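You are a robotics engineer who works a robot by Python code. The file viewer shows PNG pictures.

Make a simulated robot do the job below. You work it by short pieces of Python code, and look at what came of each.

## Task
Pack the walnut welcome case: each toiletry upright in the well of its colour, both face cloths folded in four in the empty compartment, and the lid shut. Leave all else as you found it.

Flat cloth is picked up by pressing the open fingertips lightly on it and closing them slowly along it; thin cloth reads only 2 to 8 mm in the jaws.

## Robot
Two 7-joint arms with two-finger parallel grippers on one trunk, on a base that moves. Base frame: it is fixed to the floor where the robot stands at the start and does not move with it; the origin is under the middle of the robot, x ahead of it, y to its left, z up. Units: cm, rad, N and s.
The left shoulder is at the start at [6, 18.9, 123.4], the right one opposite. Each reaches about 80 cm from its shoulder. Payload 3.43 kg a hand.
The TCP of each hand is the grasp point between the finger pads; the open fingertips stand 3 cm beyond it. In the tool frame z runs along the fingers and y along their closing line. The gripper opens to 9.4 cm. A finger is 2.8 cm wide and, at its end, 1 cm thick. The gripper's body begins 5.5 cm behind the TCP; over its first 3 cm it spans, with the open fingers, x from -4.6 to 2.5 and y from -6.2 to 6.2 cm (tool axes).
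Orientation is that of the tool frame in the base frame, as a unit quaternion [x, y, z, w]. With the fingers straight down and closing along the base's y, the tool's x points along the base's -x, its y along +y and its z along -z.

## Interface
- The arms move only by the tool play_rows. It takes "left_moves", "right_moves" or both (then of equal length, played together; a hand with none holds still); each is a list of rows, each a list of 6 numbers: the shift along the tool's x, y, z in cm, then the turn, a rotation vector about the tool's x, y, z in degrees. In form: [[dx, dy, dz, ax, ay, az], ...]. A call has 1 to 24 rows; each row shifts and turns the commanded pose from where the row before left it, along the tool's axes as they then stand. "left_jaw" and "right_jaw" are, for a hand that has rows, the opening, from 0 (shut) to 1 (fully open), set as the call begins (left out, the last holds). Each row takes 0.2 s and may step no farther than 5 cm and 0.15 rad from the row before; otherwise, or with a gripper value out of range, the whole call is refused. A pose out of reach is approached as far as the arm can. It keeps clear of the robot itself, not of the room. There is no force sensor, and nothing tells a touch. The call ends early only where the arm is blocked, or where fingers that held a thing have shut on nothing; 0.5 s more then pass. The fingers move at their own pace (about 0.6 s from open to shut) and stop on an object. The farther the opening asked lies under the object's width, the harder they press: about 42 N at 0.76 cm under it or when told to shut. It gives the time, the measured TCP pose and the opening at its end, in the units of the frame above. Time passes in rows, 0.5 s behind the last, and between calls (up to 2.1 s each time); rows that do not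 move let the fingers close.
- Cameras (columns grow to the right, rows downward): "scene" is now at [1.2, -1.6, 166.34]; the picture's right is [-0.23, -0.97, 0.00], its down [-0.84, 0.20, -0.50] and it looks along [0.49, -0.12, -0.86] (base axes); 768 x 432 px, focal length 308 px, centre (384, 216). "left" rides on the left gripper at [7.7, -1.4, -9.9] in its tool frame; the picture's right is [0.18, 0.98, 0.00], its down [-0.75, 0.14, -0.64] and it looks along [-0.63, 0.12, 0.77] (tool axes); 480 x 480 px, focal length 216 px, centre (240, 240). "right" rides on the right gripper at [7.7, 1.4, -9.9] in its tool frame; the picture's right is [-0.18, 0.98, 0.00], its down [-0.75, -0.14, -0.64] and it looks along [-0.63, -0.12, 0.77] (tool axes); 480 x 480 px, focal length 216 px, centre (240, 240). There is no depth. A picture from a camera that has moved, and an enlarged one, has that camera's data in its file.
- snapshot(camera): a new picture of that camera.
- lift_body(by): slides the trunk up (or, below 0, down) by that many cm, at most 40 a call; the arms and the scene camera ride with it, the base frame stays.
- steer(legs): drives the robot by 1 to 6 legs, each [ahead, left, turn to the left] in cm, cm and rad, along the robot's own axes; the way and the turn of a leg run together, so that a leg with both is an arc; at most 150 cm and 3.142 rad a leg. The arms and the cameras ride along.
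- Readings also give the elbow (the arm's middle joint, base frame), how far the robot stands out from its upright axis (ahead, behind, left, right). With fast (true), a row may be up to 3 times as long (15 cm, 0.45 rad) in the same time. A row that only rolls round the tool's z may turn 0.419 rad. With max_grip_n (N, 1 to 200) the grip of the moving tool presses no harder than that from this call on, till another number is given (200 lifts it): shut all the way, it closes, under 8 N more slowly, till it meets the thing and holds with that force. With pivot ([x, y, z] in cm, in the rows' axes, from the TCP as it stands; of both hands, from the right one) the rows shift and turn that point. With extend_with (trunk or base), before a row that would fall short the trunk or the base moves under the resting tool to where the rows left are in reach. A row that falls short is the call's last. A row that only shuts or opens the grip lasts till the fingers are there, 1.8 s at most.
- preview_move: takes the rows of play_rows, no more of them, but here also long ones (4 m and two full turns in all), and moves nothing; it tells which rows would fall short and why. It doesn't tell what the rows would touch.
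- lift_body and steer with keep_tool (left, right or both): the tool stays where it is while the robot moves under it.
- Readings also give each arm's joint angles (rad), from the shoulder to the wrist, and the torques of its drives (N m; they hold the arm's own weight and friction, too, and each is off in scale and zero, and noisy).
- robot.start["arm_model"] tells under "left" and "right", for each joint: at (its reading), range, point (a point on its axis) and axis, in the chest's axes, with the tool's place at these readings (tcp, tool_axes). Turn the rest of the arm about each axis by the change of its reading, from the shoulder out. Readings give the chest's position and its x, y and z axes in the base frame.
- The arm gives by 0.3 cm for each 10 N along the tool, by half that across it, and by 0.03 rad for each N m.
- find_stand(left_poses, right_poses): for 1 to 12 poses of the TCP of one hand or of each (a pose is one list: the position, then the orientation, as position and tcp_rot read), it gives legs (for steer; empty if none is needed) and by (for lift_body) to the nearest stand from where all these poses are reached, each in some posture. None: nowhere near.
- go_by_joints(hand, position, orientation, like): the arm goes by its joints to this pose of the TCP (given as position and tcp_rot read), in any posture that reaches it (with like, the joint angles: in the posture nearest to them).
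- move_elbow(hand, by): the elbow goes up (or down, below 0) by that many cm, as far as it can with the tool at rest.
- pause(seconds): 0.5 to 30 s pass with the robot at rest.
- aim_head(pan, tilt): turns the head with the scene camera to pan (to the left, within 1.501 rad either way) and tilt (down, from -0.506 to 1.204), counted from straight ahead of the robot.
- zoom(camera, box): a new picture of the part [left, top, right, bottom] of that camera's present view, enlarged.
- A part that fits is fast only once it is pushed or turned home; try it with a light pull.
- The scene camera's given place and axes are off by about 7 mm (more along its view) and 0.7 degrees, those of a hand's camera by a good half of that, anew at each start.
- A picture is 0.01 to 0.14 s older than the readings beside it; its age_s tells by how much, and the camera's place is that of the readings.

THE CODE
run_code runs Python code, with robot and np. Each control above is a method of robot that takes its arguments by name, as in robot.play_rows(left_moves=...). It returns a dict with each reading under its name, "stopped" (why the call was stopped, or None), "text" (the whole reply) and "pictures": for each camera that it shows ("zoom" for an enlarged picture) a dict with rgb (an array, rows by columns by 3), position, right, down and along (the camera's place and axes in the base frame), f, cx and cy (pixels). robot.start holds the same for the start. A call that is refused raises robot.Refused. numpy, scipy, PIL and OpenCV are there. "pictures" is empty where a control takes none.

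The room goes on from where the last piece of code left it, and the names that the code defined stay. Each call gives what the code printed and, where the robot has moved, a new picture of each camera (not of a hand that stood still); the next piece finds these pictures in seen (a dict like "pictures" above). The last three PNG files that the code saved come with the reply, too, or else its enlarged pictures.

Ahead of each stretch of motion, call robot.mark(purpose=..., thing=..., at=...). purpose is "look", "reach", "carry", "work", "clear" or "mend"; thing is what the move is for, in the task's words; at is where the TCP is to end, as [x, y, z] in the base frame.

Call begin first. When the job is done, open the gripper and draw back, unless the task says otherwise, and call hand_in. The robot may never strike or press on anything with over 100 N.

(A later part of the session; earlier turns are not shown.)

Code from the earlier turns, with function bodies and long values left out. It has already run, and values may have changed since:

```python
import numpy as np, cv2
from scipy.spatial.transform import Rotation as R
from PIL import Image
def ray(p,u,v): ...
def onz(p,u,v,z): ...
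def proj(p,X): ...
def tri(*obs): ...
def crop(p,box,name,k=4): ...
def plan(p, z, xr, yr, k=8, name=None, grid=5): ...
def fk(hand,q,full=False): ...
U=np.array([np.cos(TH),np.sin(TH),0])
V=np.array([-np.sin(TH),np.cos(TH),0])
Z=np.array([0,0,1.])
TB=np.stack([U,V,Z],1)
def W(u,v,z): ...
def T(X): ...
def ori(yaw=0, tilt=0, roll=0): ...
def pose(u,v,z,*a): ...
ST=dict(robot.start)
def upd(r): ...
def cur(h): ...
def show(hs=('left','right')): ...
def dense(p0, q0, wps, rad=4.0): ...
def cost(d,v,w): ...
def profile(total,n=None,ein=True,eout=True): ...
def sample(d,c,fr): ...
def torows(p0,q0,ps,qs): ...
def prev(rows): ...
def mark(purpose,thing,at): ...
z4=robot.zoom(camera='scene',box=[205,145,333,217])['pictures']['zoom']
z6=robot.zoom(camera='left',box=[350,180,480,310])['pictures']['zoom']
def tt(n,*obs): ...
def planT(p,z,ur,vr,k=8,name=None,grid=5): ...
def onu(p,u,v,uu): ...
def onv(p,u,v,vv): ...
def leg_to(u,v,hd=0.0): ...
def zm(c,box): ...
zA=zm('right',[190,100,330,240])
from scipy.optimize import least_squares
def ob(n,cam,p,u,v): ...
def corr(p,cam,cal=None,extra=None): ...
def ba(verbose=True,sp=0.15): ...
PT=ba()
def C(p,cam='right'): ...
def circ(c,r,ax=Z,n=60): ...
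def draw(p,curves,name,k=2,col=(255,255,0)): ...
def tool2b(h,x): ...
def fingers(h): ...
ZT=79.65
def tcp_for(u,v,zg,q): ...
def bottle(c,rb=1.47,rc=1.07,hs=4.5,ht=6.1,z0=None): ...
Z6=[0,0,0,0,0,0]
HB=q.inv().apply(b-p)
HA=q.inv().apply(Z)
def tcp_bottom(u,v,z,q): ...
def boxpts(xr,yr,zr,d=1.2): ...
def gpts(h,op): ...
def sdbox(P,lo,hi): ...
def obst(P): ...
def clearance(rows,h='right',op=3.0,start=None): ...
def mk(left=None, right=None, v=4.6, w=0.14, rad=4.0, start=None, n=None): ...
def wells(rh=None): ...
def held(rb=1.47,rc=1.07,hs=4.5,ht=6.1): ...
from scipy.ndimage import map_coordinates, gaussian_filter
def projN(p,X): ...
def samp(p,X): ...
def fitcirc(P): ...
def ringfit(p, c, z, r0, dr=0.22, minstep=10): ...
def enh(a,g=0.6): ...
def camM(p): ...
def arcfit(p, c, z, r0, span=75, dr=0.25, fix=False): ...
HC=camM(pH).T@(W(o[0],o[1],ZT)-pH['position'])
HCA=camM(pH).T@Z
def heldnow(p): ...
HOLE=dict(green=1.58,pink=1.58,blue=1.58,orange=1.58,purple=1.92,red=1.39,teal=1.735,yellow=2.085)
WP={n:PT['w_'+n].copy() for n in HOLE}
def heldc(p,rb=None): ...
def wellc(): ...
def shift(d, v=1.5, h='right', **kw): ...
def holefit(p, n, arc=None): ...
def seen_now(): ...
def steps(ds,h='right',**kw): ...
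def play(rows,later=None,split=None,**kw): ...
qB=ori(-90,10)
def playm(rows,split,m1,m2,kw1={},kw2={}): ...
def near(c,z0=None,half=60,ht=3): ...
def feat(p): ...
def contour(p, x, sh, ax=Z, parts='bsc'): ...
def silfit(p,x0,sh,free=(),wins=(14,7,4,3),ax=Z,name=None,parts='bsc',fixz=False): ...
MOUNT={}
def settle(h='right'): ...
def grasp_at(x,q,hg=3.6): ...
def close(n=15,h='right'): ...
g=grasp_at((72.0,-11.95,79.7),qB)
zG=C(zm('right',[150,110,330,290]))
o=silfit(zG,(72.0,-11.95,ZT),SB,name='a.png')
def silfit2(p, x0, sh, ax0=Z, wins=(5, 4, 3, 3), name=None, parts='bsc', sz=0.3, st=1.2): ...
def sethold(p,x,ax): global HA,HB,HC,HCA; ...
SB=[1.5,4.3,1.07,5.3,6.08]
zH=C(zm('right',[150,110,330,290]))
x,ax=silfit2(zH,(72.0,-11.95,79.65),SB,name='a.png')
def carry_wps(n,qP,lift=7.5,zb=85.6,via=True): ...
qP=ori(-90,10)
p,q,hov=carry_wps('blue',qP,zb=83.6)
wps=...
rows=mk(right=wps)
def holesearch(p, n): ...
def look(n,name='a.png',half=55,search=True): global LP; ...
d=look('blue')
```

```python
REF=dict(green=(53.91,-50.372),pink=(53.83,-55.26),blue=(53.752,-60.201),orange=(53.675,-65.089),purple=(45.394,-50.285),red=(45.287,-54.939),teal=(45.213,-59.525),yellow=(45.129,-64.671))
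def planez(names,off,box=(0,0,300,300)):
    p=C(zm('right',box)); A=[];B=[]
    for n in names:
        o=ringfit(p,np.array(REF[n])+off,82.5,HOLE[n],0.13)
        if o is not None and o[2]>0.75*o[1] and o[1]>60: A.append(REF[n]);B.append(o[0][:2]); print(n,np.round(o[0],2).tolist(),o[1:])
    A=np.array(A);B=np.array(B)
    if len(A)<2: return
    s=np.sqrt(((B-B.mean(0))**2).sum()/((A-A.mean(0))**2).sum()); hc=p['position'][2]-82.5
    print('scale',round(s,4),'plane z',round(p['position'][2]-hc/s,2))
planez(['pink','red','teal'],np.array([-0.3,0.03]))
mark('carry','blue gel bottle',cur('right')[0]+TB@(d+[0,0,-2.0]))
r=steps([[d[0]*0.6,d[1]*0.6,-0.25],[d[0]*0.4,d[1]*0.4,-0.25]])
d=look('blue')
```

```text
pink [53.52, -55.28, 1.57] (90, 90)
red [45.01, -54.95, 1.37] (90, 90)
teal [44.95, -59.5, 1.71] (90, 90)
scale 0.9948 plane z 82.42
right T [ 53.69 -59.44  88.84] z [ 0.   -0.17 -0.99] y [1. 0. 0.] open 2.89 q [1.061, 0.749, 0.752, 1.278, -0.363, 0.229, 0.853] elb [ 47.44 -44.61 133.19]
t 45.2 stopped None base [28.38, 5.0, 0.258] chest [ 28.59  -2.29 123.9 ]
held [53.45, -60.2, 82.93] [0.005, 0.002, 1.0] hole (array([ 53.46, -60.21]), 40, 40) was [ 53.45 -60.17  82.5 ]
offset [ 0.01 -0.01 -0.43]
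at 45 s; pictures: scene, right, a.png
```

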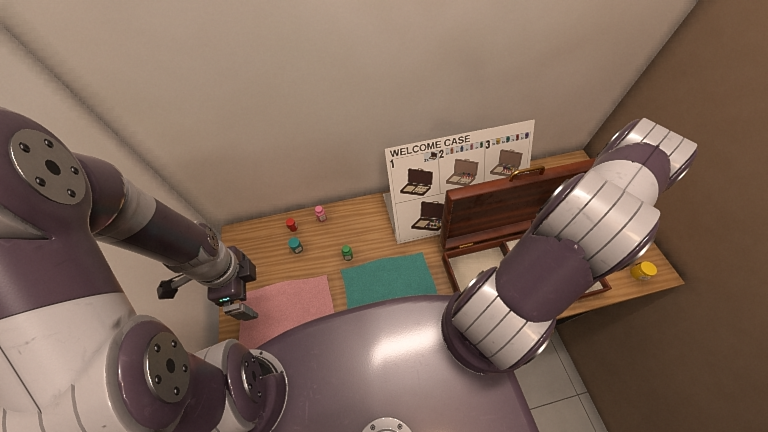

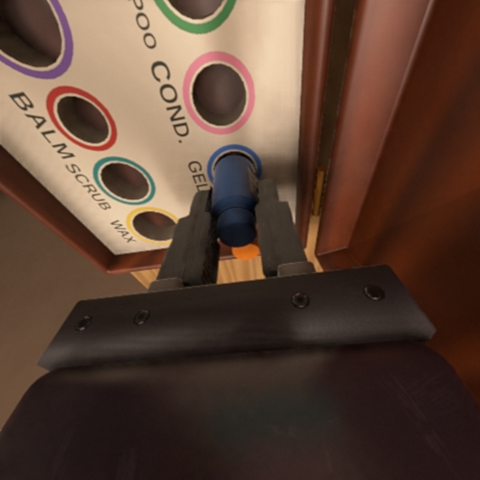

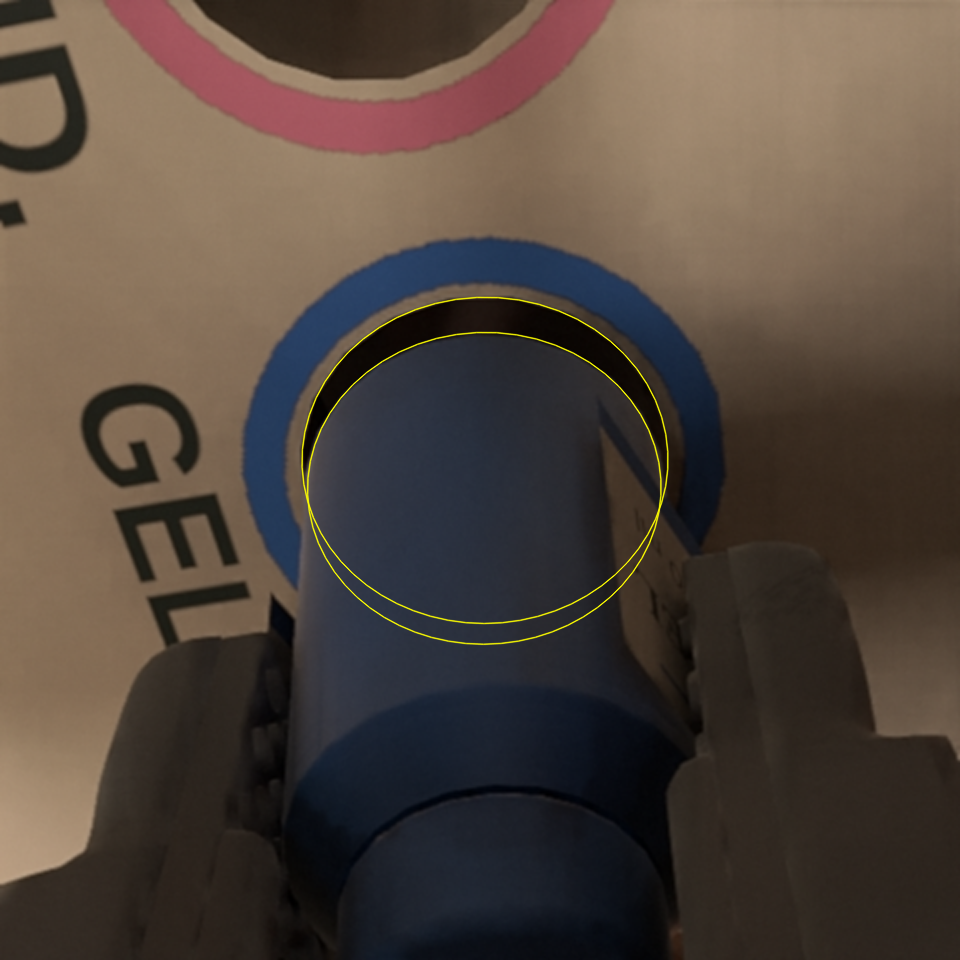

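```python
def slip(a,b):
    # vertical picture shift of the held thing's top between two pictures of the same box (px of the 2.67x zoom)
    f=lambda z:cv2.Sobel(cv2.GaussianBlur(np.log(z['rgb'].astype('f4').sum(-1)+10),(0,0),1.2),cv2.CV_32F,0,1)
    A,B=f(a),f(b); t=A[225:330,205:260]; m=cv2.matchTemplate(B[185:370,190:275],t,cv2.TM_CCOEFF_NORMED); _,s,_,l=cv2.minMaxLoc(m)
    return l[0]-15,l[1]-40,round(s,2)
def insert(thing,d,op,floor=80.42):
    a=zm('right',[150,110,330,290]); z0=82.5-d[2]; dz=floor-z0; first=min(0.3,max(0.05,-d[2]-0.15))
    rest=-dz-first; ws=np.array([0.25,0.3,0.35,0.5,0.5,0.35]); ws=ws/ws.sum()*rest
    mark('carry',thing,cur('right')[0]+TB@np.array([d[0],d[1],dz]))
    r=steps([[d[0],d[1],-first]]+[[0,0,-w] for w in ws])
    b=zm('right',[150,110,330,290]); s=slip(a,b); pc=C(settle()); hb=heldnow(pc)[0]; print('slip',s,'bottom',hb)
    Image.fromarray(np.hstack([enh(a['rgb']),enh(b['rgb'])])).save('a.png')
    if r['stopped'] or abs(s[1])>4 or abs(s[0])>4 or hb[2]>floor+0.25: print('NOT released'); return False
    mark('clear',thing,cur('right')[0]+Z*7)
    r=upd(robot.play_rows(right_moves=[Z6],right_jaw=op/9.4)); show(['right']); return True
ok=insert('blue gel bottle',d,3.9)
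```

```text
right T [ 53.73 -59.49  86.37] z [ 0.   -0.17 -0.99] y [1. 0. 0.] open 2.89 q [1.061, 0.82, 0.77, 1.208, -0.401, 0.209, 0.89] elb [ 47.61 -45.07 131.  ]
t 46.8 stopped None base [28.38, 5.0, 0.258] chest [ 28.6  -2.3 123.9]
slip (0, 0, 0.98) bottom [ 53.51 -60.25  80.44]
right T [ 53.73 -59.45  86.34] z [ 0.   -0.17 -0.99] y [1. 0. 0.] open 3.9 q [1.061, 0.822, 0.77, 1.208, -0.4, 0.211, 0.89] elb [ 47.61 -45.07 131.  ]
t 47.3 stopped None base [28.38, 5.0, 0.258] chest [ 28.61  -2.28 123.9 ]
at 47 s; pictures: scene, right, a.png
```

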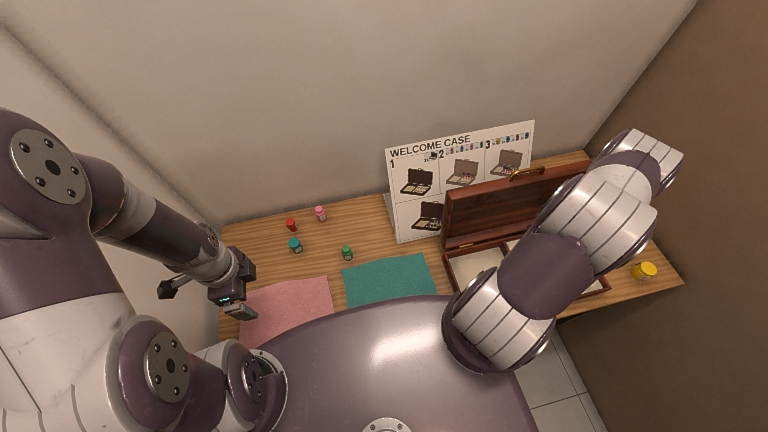

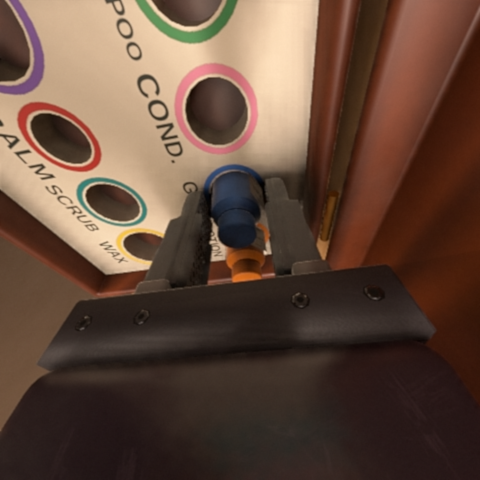

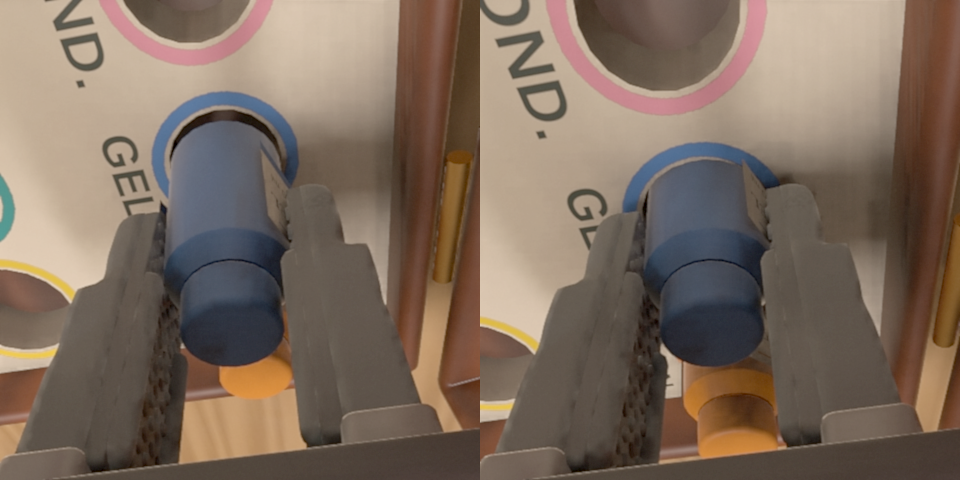

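```python
def to_pick(prev_thing,thing,c,qB,yaw,tilt,jaw,hg=3.6,up=5.5,run=True):
    settle(); p,q=cur('right'); g=grasp_at((c[0],c[1],ZT),qB,hg); pre=g+Z*up; gt=T(pre)
    wps=[(p+Z*7,q,2.5,2.2),(W(51.5,max(T(p)[1]+8,-50),101),ori(-88,6),6),(W(53.5,-29,103),ori(-90+(yaw+90)*0.25,1),8),
         (W(max(gt[0]-9,62),gt[1]-6 if gt[1]>0 else gt[1]-3,99),ori(-90+(yaw+90)*0.8,tilt*0.6),6),(pre+Z*2.5,qB,2,3.5),(pre,qB,1,2)]
    rows=mk(right=wps); r=prev(rows); b=clearance(rows,op=4); clearance(mk(right=[(g,qB)],start={'right':(pre,qB)}),op=6.5,start=(pre,qB))
    if run and 'every row' in r['text'] and min(b['lid'][0],b['card'][0],b['walls'][0])>1.2:
        r=playm(rows,4,('clear',prev_thing,p+Z*7),('reach',thing,g),kw2=dict(right_jaw=jaw/9.4)); settle(); show(['right']); return True
qB=ori(5,13); c=PT['c_pink']
if to_pick('blue gel bottle','pink conditioner bottle',c,qB,5,13,6.2):
    pp=near(c); x=silfit(pp,(c[0],c[1],ZT),SB,wins=(30,14,7,4,3),name='a.png',fixz=True); print(x)
```

```text
rows 25
every row is in reach
{'lid': (2.1, 'fing', 0), 'card': (8.0, 'body', 18), 'case': (1.5, 'fing', 0), 'walls': (1.9, 'body', 23)}
{'lid': (27.8, 'wrist', 1), 'card': (14.0, 'body', 0), 'case': (33.0, 'body', 1), 'walls': (1.9, 'body', 0)}
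right T [82.02  3.96 90.98] z [ 0.23  0.02 -0.97] y [-0.09  1.   -0.  ] open 6.2 q [-0.525, 1.019, 0.487, 0.951, -0.206, 0.483, 0.602] elb [ 60.08  -6.37 129.8 ]
t 54.1 stopped None base [28.38, 5.0, 0.258] chest [ 28.69  -2.04 123.88]
(array([82.93,  3.41, 79.65]), 69, 88)
at 54 s; pictures: scene, right, a.png
```

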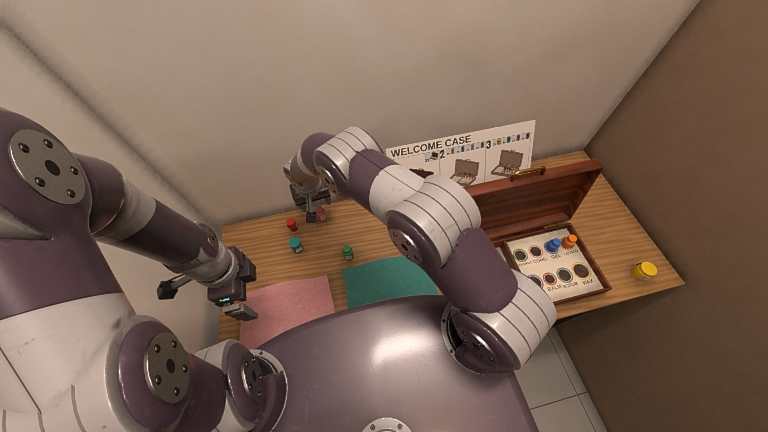

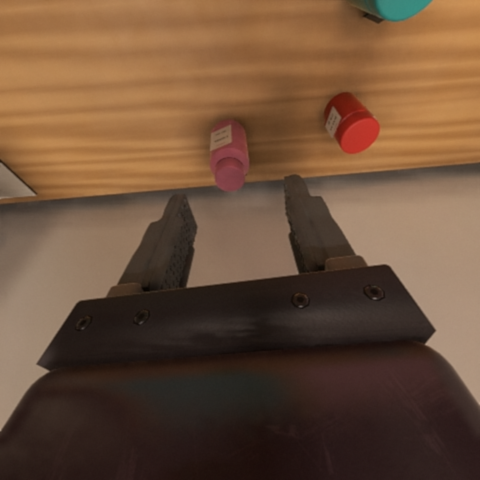

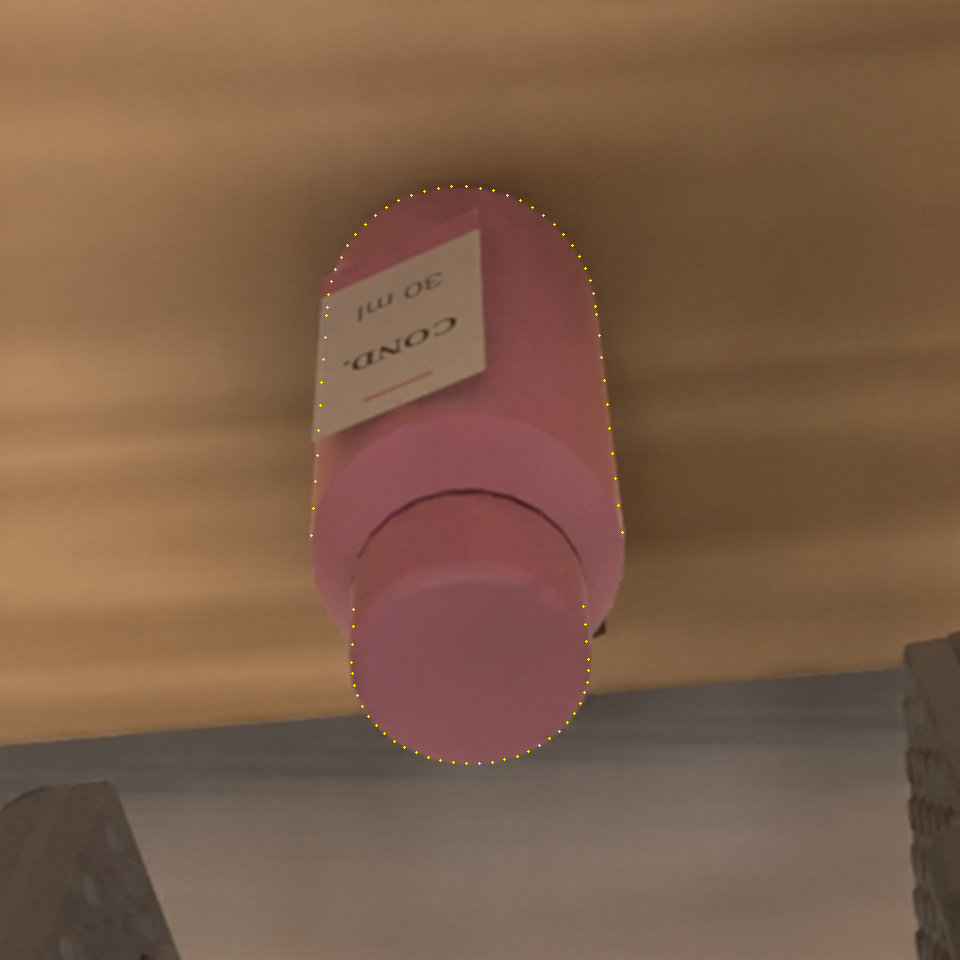

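```python
def grasp_at(x,q,hg=3.6): return tcp_for(x[0],x[1],x[2]+hg,q)+q.apply([0.25,0.25,0])
def pick(thing,x,qB,sh,hg=3.6,n=15):
    settle(); g=grasp_at(x,qB,hg); p,q=cur('right'); mark('reach',thing,g)
    r=play(mk(right=[(np.r_[g[:2],p[2]-1.5],qB,0.8),(g,qB)],v=1.4))
    if r['stopped']: return False
    settle(); zG=C(zm('right',[150,110,330,290])); x1,ax=silfit2(zG,x,sh,wins=(9,5,3,3),name='b.png')
    it=cur('right')[1].inv().apply(W(x1[0],x1[1],x1[2]+hg)-cur('right')[0]); print('in tool',it)
    if abs(it[0]+0.25)>0.6 or abs(it[1]+0.25)>0.6: print('off centre'); return False
    r=close(n); settle(); zH=C(zm('right',[150,110,330,290]))
    x2,ax=silfit2(zH,x1+T(cur('right')[1].apply([0,-0.25-it[1],0])),sh,wins=(7,4,3,3),name='a.png'); sethold(zH,x2,ax); return True
ok=pick('pink conditioner bottle',x[0],qB,SB)
```

```text
fit [83.02, 3.46, 79.67, -0.19, -0.84] 77 of 88
in tool [-0.37 -0.19  2.32]
right T [82.2   3.51 85.39] z [ 0.22  0.02 -0.97] y [-0.09  1.    0.  ] open 2.89 q [-0.515, 1.194, 0.461, 0.841, -0.215, 0.447, 0.604] elb [ 60.85  -6.22 125.  ]
t 58.5 stopped None base [28.38, 5.0, 0.258] chest [ 28.69  -2.05 123.88]
fit [82.99, 3.4, 79.69, -0.02, -0.91] 65 of 88
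HB [ 0.53 -0.22  5.77] HA [-0.21 -0.   -0.98]
at 58 s; pictures: scene, right, b.png, a.png
```

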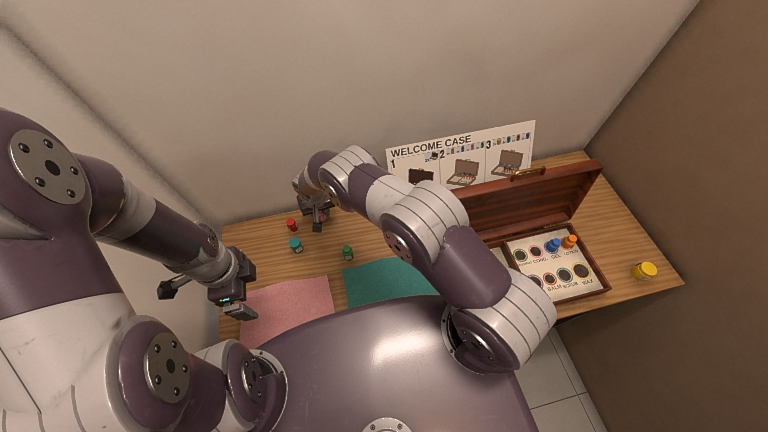

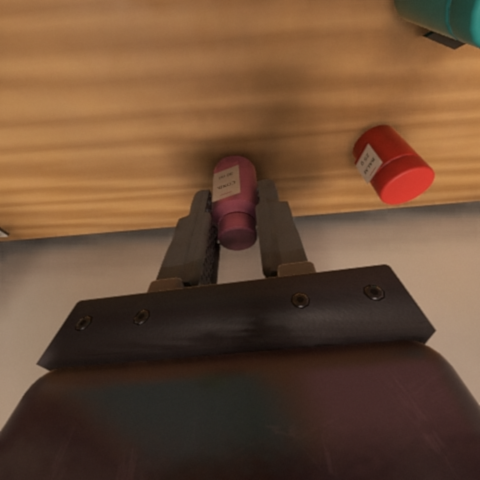

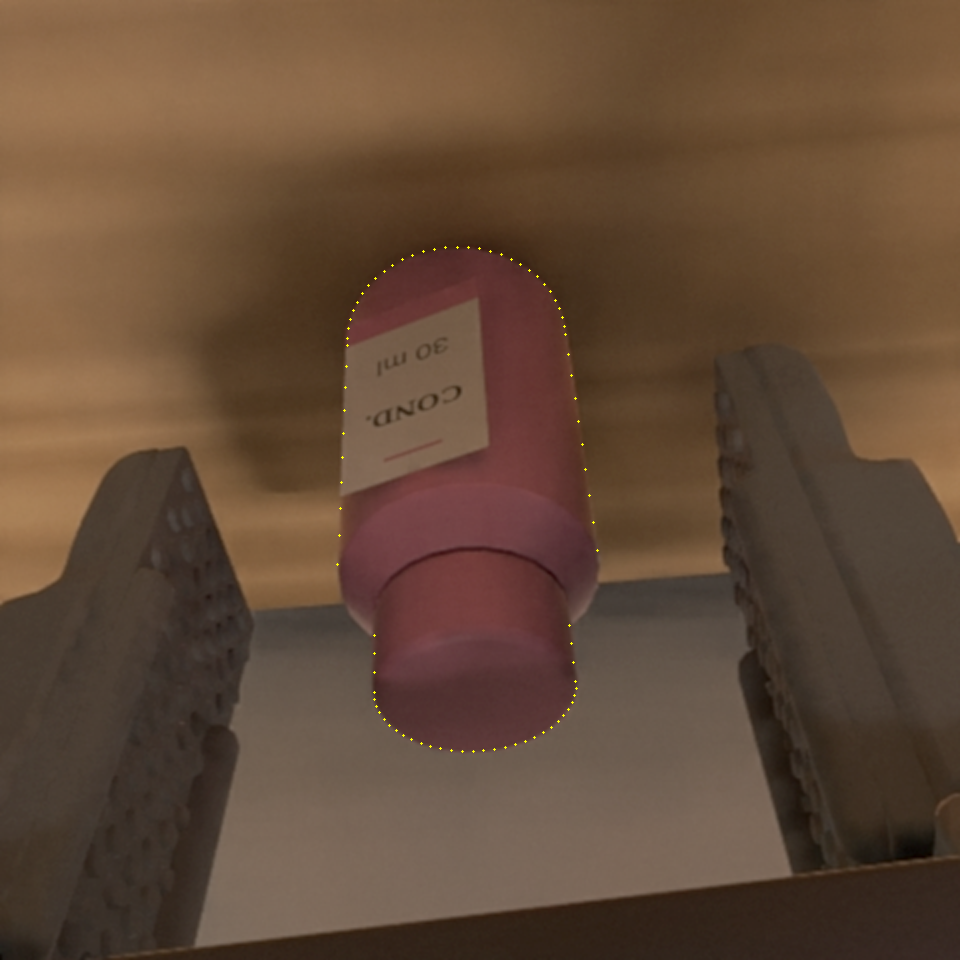

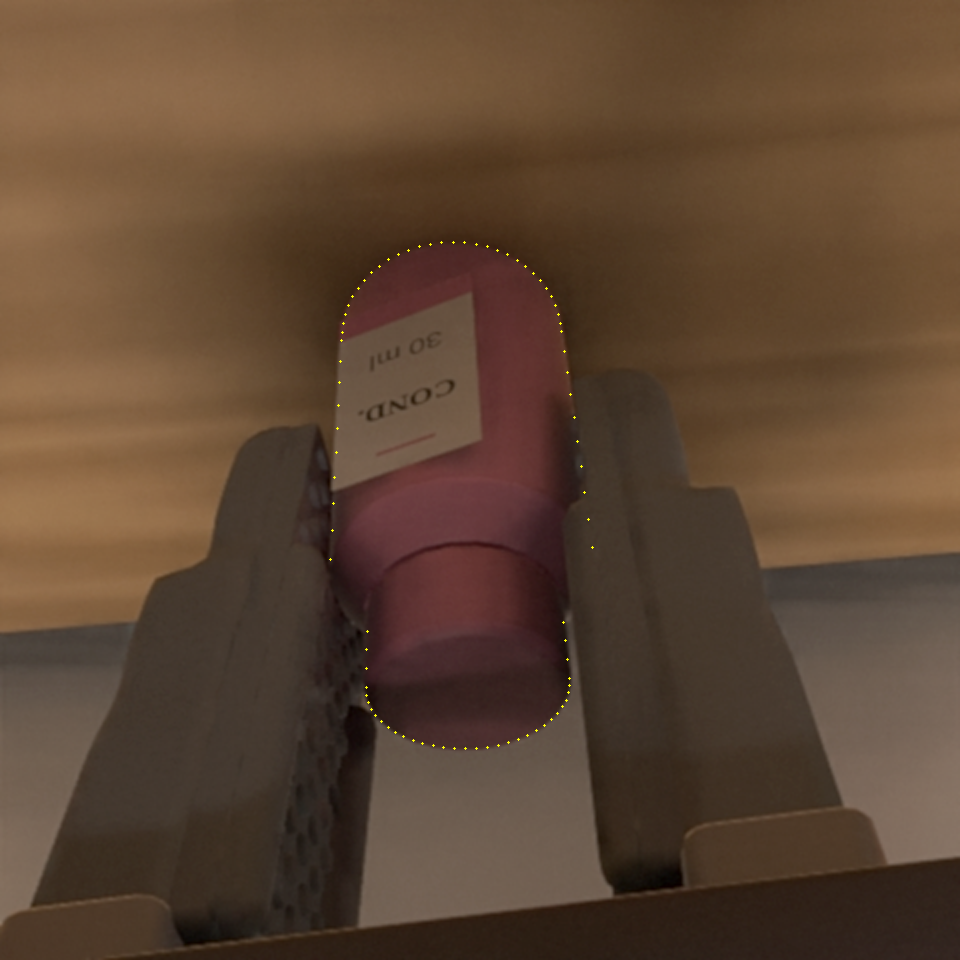

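```python
for n in WP: WP[n]=np.r_[np.array(REF[n])+[-0.29,-0.02],82.5]
def carry(thing,n,qP,yaw,tilt,zb=83.4,run=True):
    p,q,hov=carry_wps(n,qP,zb=zb); pt=T(p); ht=T(hov)
    wps=[(p+Z*8-U*0.7,q,3,2.2),(W(max(pt[0]-13,62),pt[1]-8 if pt[1]>0 else pt[1]-4,100),ori(-90+(yaw+90)*0.7,tilt*0.5),7),(W(53.5,-29,103),ori(-90+(yaw+90)*0.2,1),8),
         (W(min(52,ht[0]+1),max(ht[1]+5,-55),98.5),ori(-90,tilt*0.8),5),(hov+Z*4.5,qP,2.5),(hov,qP,1,1.8)]
    rows=mk(right=wps); r=prev(rows); b=clearance(rows)
    if run and 'every row' in r['text'] and min(b['lid'][0],b['card'][0],b['walls'][0])>1.2:
        mark('carry',thing,hov); r=play(rows); show(['right']); return not r['stopped']
if carry('pink conditioner bottle','pink',ori(-90,12.5),5,13):
    d=look('pink')
```

```text
rows 24
every row is in reach
{'lid': (2.3, 'body', 13), 'card': (8.8, 'body', 6), 'case': (2.5, 'fing', 23), 'walls': (2.1, 'body', 0)}
right T [ 53.66 -54.48  88.99] z [-0.01 -0.21 -0.98] y [ 1.   -0.01 -0.  ] open 2.89 q [0.979, 0.468, 1.169, 1.175, -0.661, 0.194, 1.232] elb [ 46.98 -40.01 133.6 ]
t 64.2 stopped None base [28.38, 5.0, 0.258] chest [ 28.59  -2.24 123.88]
held [53.46, -55.36, 83.27] [0.003, 0.001, 1.0] hole (array([ 53.48, -55.34]), 53, 53) was [ 53.54 -55.28  82.5 ]
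offset [ 0.02  0.02 -0.77]
at 64 s; pictures: scene, right, a.png
```

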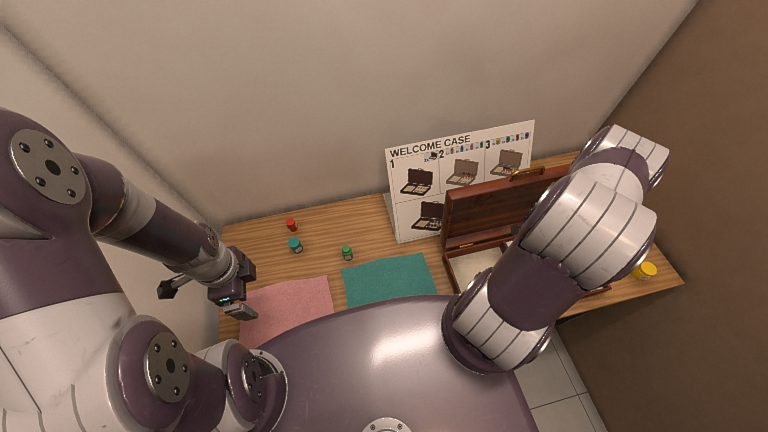

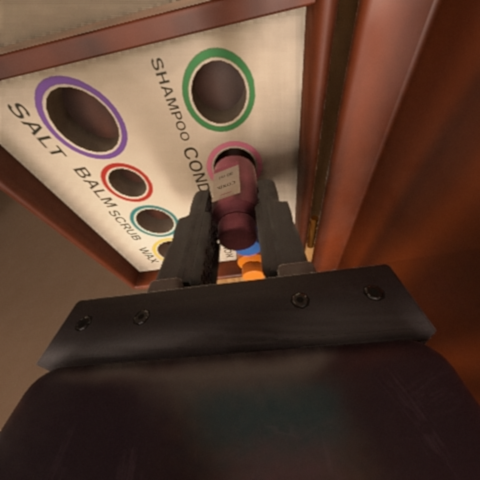

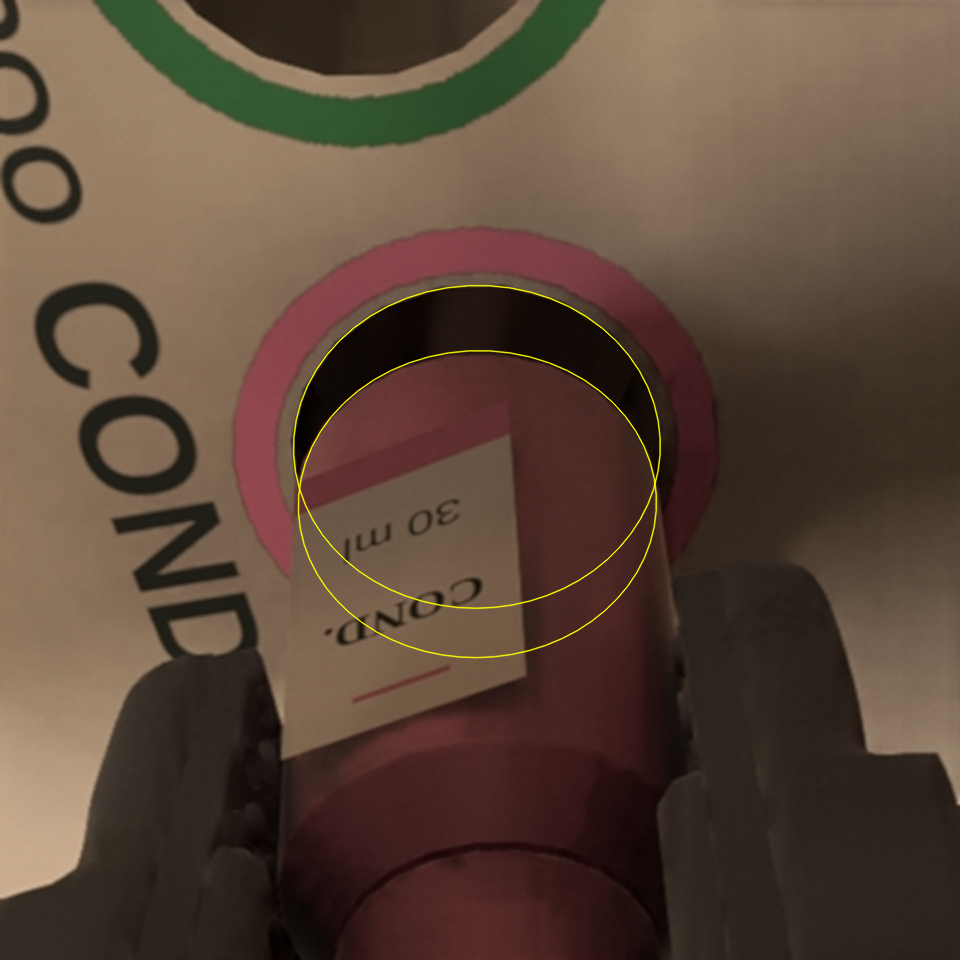

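```python
ok=insert('pink conditioner bottle',d,3.9)
if ok:
    qB=ori(-75,4); c=PT['c_green']+[-0.5,-0.5,0]
    if to_pick('pink conditioner bottle','green shampoo bottle',c,qB,-75,4,6.2):
        pp=near(c); x=silfit(pp,(c[0],c[1],ZT),SB,wins=(30,14,7,4,3),name='b.png',fixz=True); print(x)
```

```text
right T [ 53.61 -54.45  86.27] z [-0.   -0.21 -0.98] y [ 1. -0. -0.] open 2.89 q [0.981, 0.543, 1.225, 1.056, -0.705, 0.183, 1.276] elb [ 47.11 -40.27 130.99]
t 66.0 stopped None base [28.38, 5.0, 0.258] chest [ 28.56  -2.18 123.88]
slip (0, 0, 0.95) bottom [ 53.41 -55.36  80.55]
right T [ 53.62 -54.44  86.16] z [-0.01 -0.21 -0.98] y [ 1.   -0.01 -0.  ] open 3.9 q [0.979, 0.543, 1.23, 1.052, -0.709, 0.183, 1.279] elb [ 47.12 -40.26 130.92]
t 66.5 stopped None base [28.38, 5.0, 0.258] chest [ 28.58  -2.23 123.87]
rows 20
every row is in reach
{'lid': (2.2, 'fing', 0), 'card': (12.3, 'body', 14), 'case': (1.7, 'fing', 0), 'walls': (13.5, 'body', 19)}
{'lid': (21.0, 'body', 1), 'card': (11.8, 'body', 1), 'case': (22.3, 'body', 1), 'walls': (13.5, 'body', 1)}
right T [67.44 -1.88 90.97] z [ 0.02 -0.07 -1.  ] y [0.97 0.26 0.  ] open 6.2 q [-0.572, 0.597, 0.89, 1.267, -0.173, 0.412, 2.037] elb [ 55.52  -7.61 135.2 ]
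t 72.0 stopped None base [28.38, 5.0, 0.258] chest [ 28.65  -2.04 124.21]
(array([67.12, -2.8 , 79.65]), 45, 88)
at 72 s; pictures: scene, right, a.png, b.png
```

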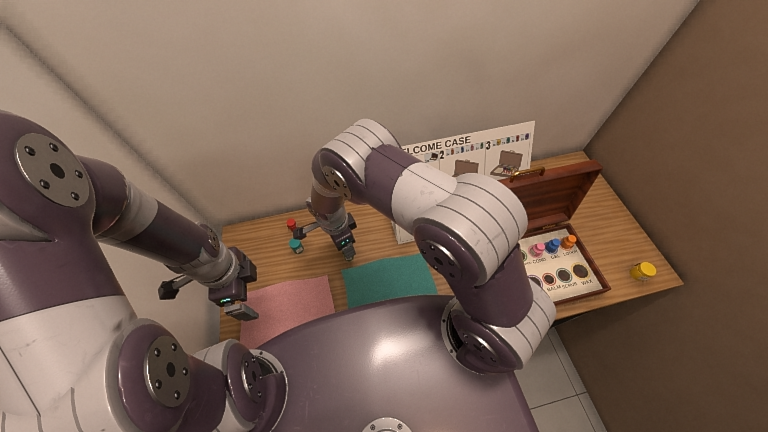

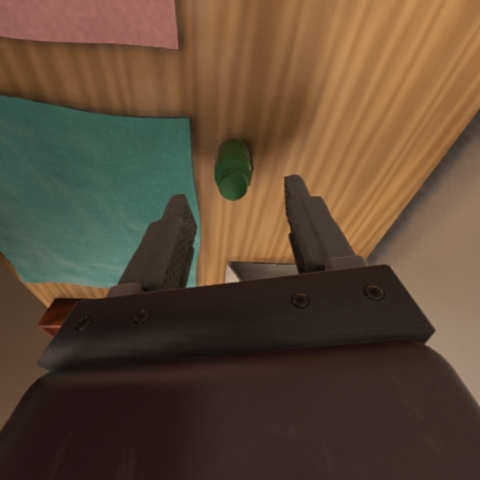

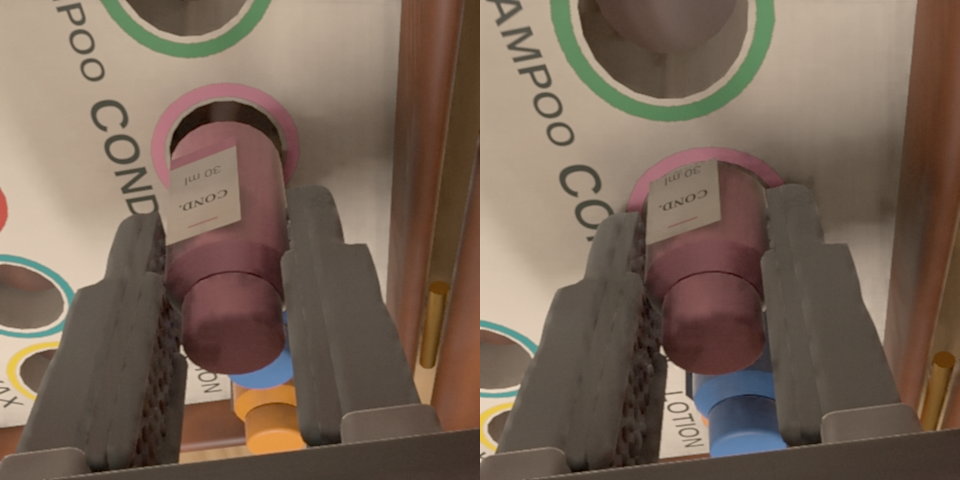

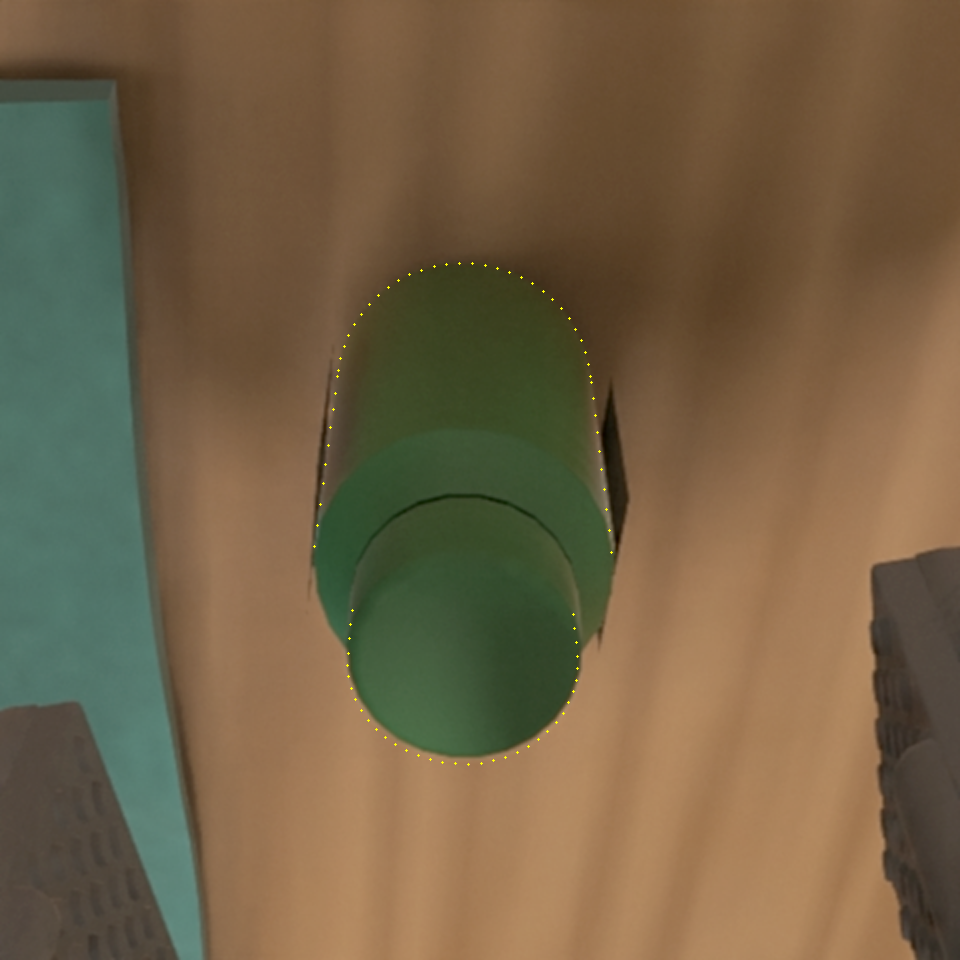

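```python
ok=pick('green shampoo bottle',x[0],qB,SB,hg=3.5)
if ok:
    Image.open('a.png').save('c.png')
    for n in WP: WP[n]=np.r_[np.array(REF[n])+[-0.35,-0.1],82.5]
    if carry('green shampoo bottle','green',ori(-90,4),-75,4):
        d=look('green',name='d.png')
```

```text
fit [67.13, -2.78, 79.48, -0.57, 0.07] 66 of 88
in tool [-0.24 -0.23  2.56]
right T [67.17 -2.25 85.49] z [ 0.02 -0.06 -1.  ] y [ 0.96  0.26 -0.  ] open 2.89 q [-0.562, 0.738, 0.906, 1.18, -0.197, 0.34, 2.047] elb [ 56.67  -7.19 130.6 ]
t 76.4 stopped None base [28.38, 5.0, 0.258] chest [ 28.64  -2.05 123.49]
fit [67.1, -2.88, 79.56, -0.33, -0.17] 65 of 88
HB [-0.02 -0.24  5.94] HA [-0.06 -0.   -1.  ]
rows 20
every row is in reach
{'lid': (2.7, 'body', 9), 'card': (11.7, 'body', 0), 'case': (2.3, 'fing', 19), 'walls': (13.8, 'body', 0)}
right T [ 53.75 -49.87  89.27] z [-0.   -0.07 -1.  ] y [ 1. -0. -0.] open 2.89 q [0.949, 0.564, 0.88, 1.497, -0.272, 0.152, 0.883] elb [ 48.66 -41.19 135.6 ]
t 81.3 stopped None base [28.38, 5.0, 0.258] chest [ 28.59  -2.26 123.6 ]
held [53.54, -50.48, 83.35] [0.001, 0.006, 1.0] hole (array([ 53.57, -50.45]), 35, 35) was [ 53.56 -50.47  82.5 ]
offset [ 0.03  0.03 -0.85]
at 81 s; pictures: scene, right, a.png, c.png, d.png
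```

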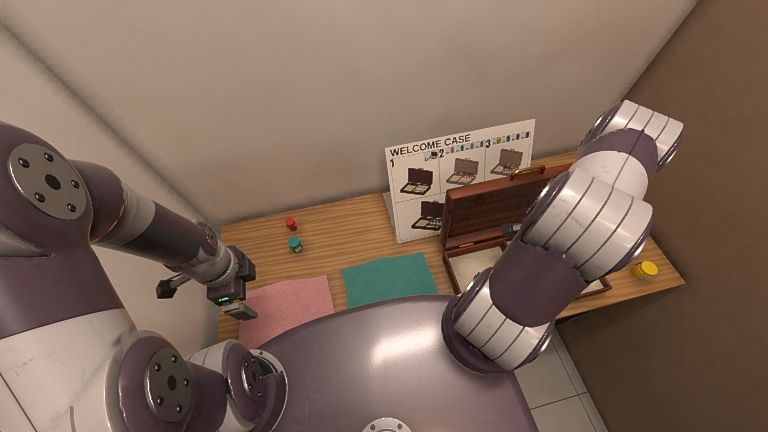

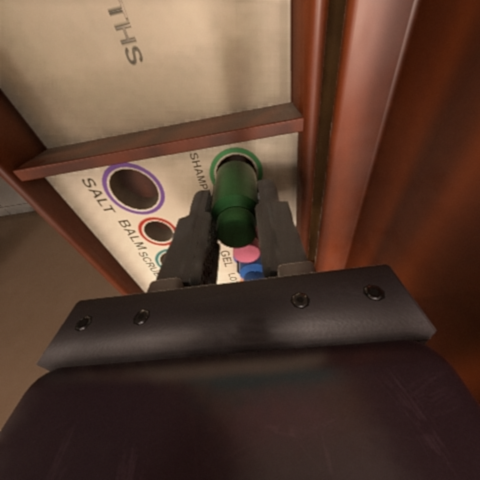

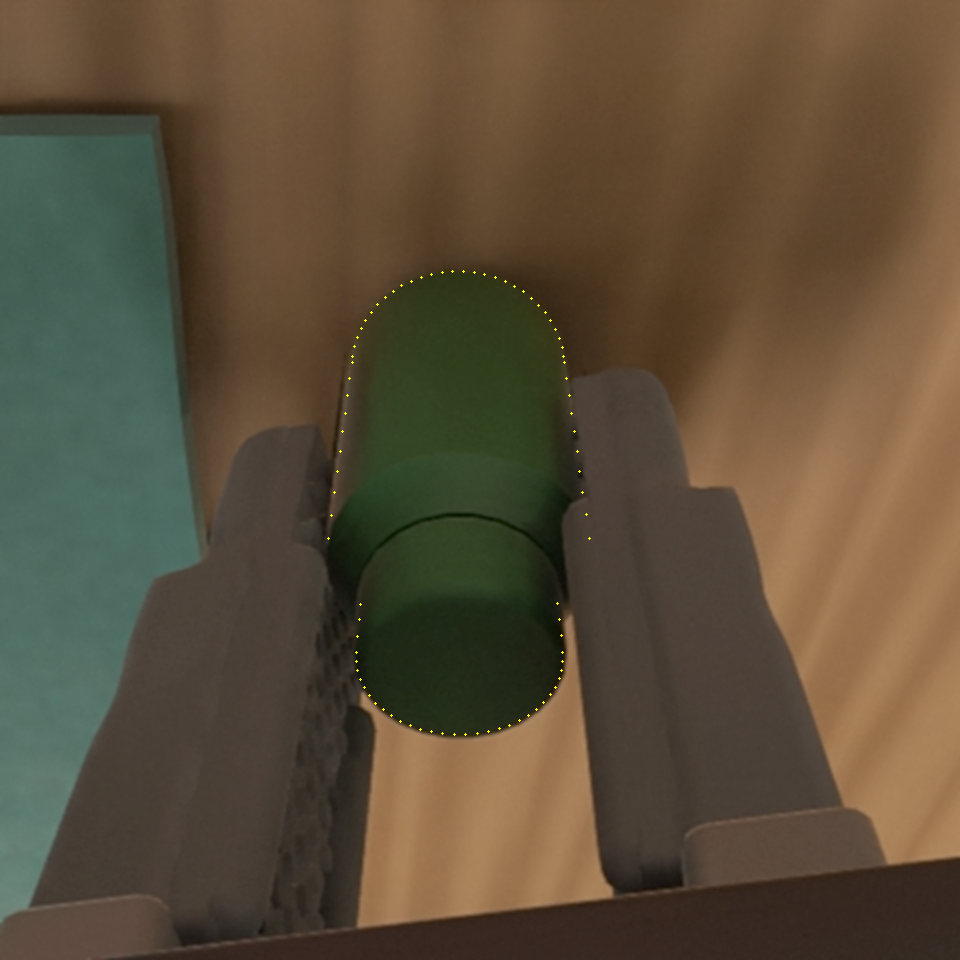

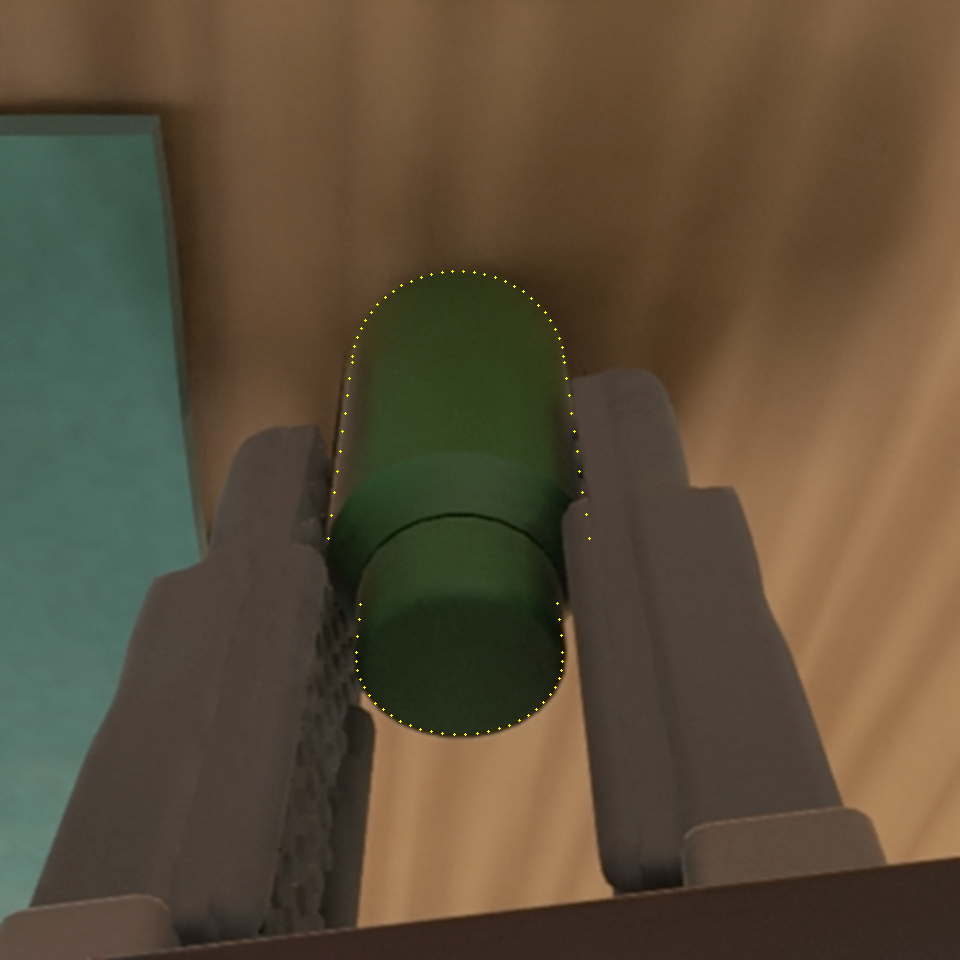

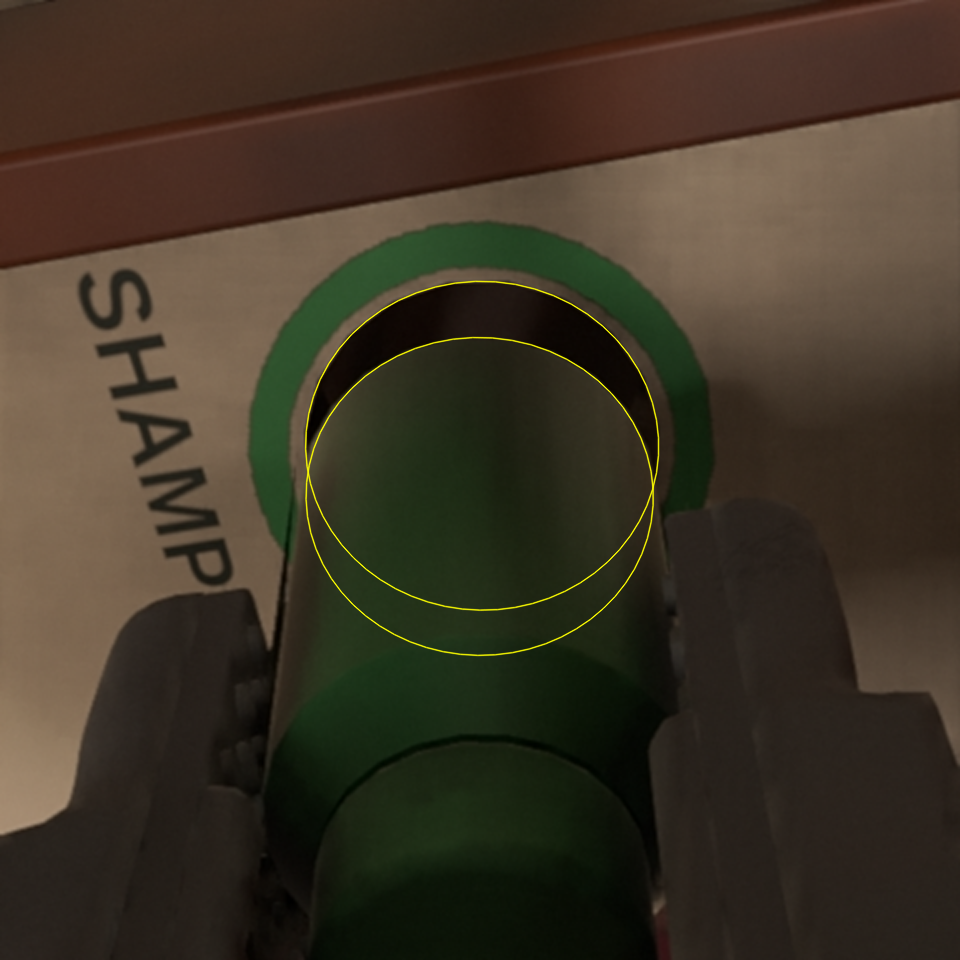

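```python
ok=insert('green shampoo bottle',d,3.9)
SJ=dict(teal=[1.65,3.2,1.65,3.8,4.85],red=[1.3,3.0,1.3,3.6,4.4])
for nm,pc in(('zA',C(zA)),('z4',C(z4,'scene')),('z6',C(z6,'left'))):
    print('teal',nm,silfit(pc,(74.2,12.57,ZT),SJ['teal'],free=(0,2,4),wins=(8,5,3,3),fixz=True,name='b.png' if nm=='zA' else None))
print('red z4',silfit(C(z4,'scene'),(81.78,12.97,ZT),SJ['red'],free=(0,2,4),wins=(8,5,3,3),fixz=True,name='c.png'))
```

```text
right T [ 53.76 -49.89  86.38] z [-0.   -0.07 -1.  ] y [ 1.  0. -0.] open 2.89 q [0.949, 0.637, 0.932, 1.396, -0.33, 0.127, 0.941] elb [ 49.  -41.7 133. ]
t 83.1 stopped None base [28.38, 5.0, 0.258] chest [ 28.59  -2.28 123.6 ]
slip (0, 0, 0.94) bottom [ 53.56 -50.52  80.47]
right T [ 53.75 -49.78  86.35] z [-0.   -0.07 -1.  ] y [ 1.  0. -0.] open 3.9 q [0.949, 0.637, 0.934, 1.396, -0.332, 0.127, 0.942] elb [ 49.03 -41.71 132.9 ]
t 83.7 stopped None base [28.38, 5.01, 0.258] chest [ 28.58  -2.25 123.6 ]
teal zA (array([74.28, 12.7 , 79.65,  1.61,  1.62,  4.85]), 77, 88)
teal z4 (array([74.22, 12.64, 79.65,  1.59,  1.61,  4.86]), 81, 88)
teal z6 (array([74.39, 12.6 , 79.65,  1.63,  1.63,  4.79]), 71, 88)
red z4 (array([81.65, 13.03, 79.65,  1.21,  1.27,  4.5 ]), 75, 88)
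at 84 s; pictures: scene, right, a.png, b.png, c.png
```

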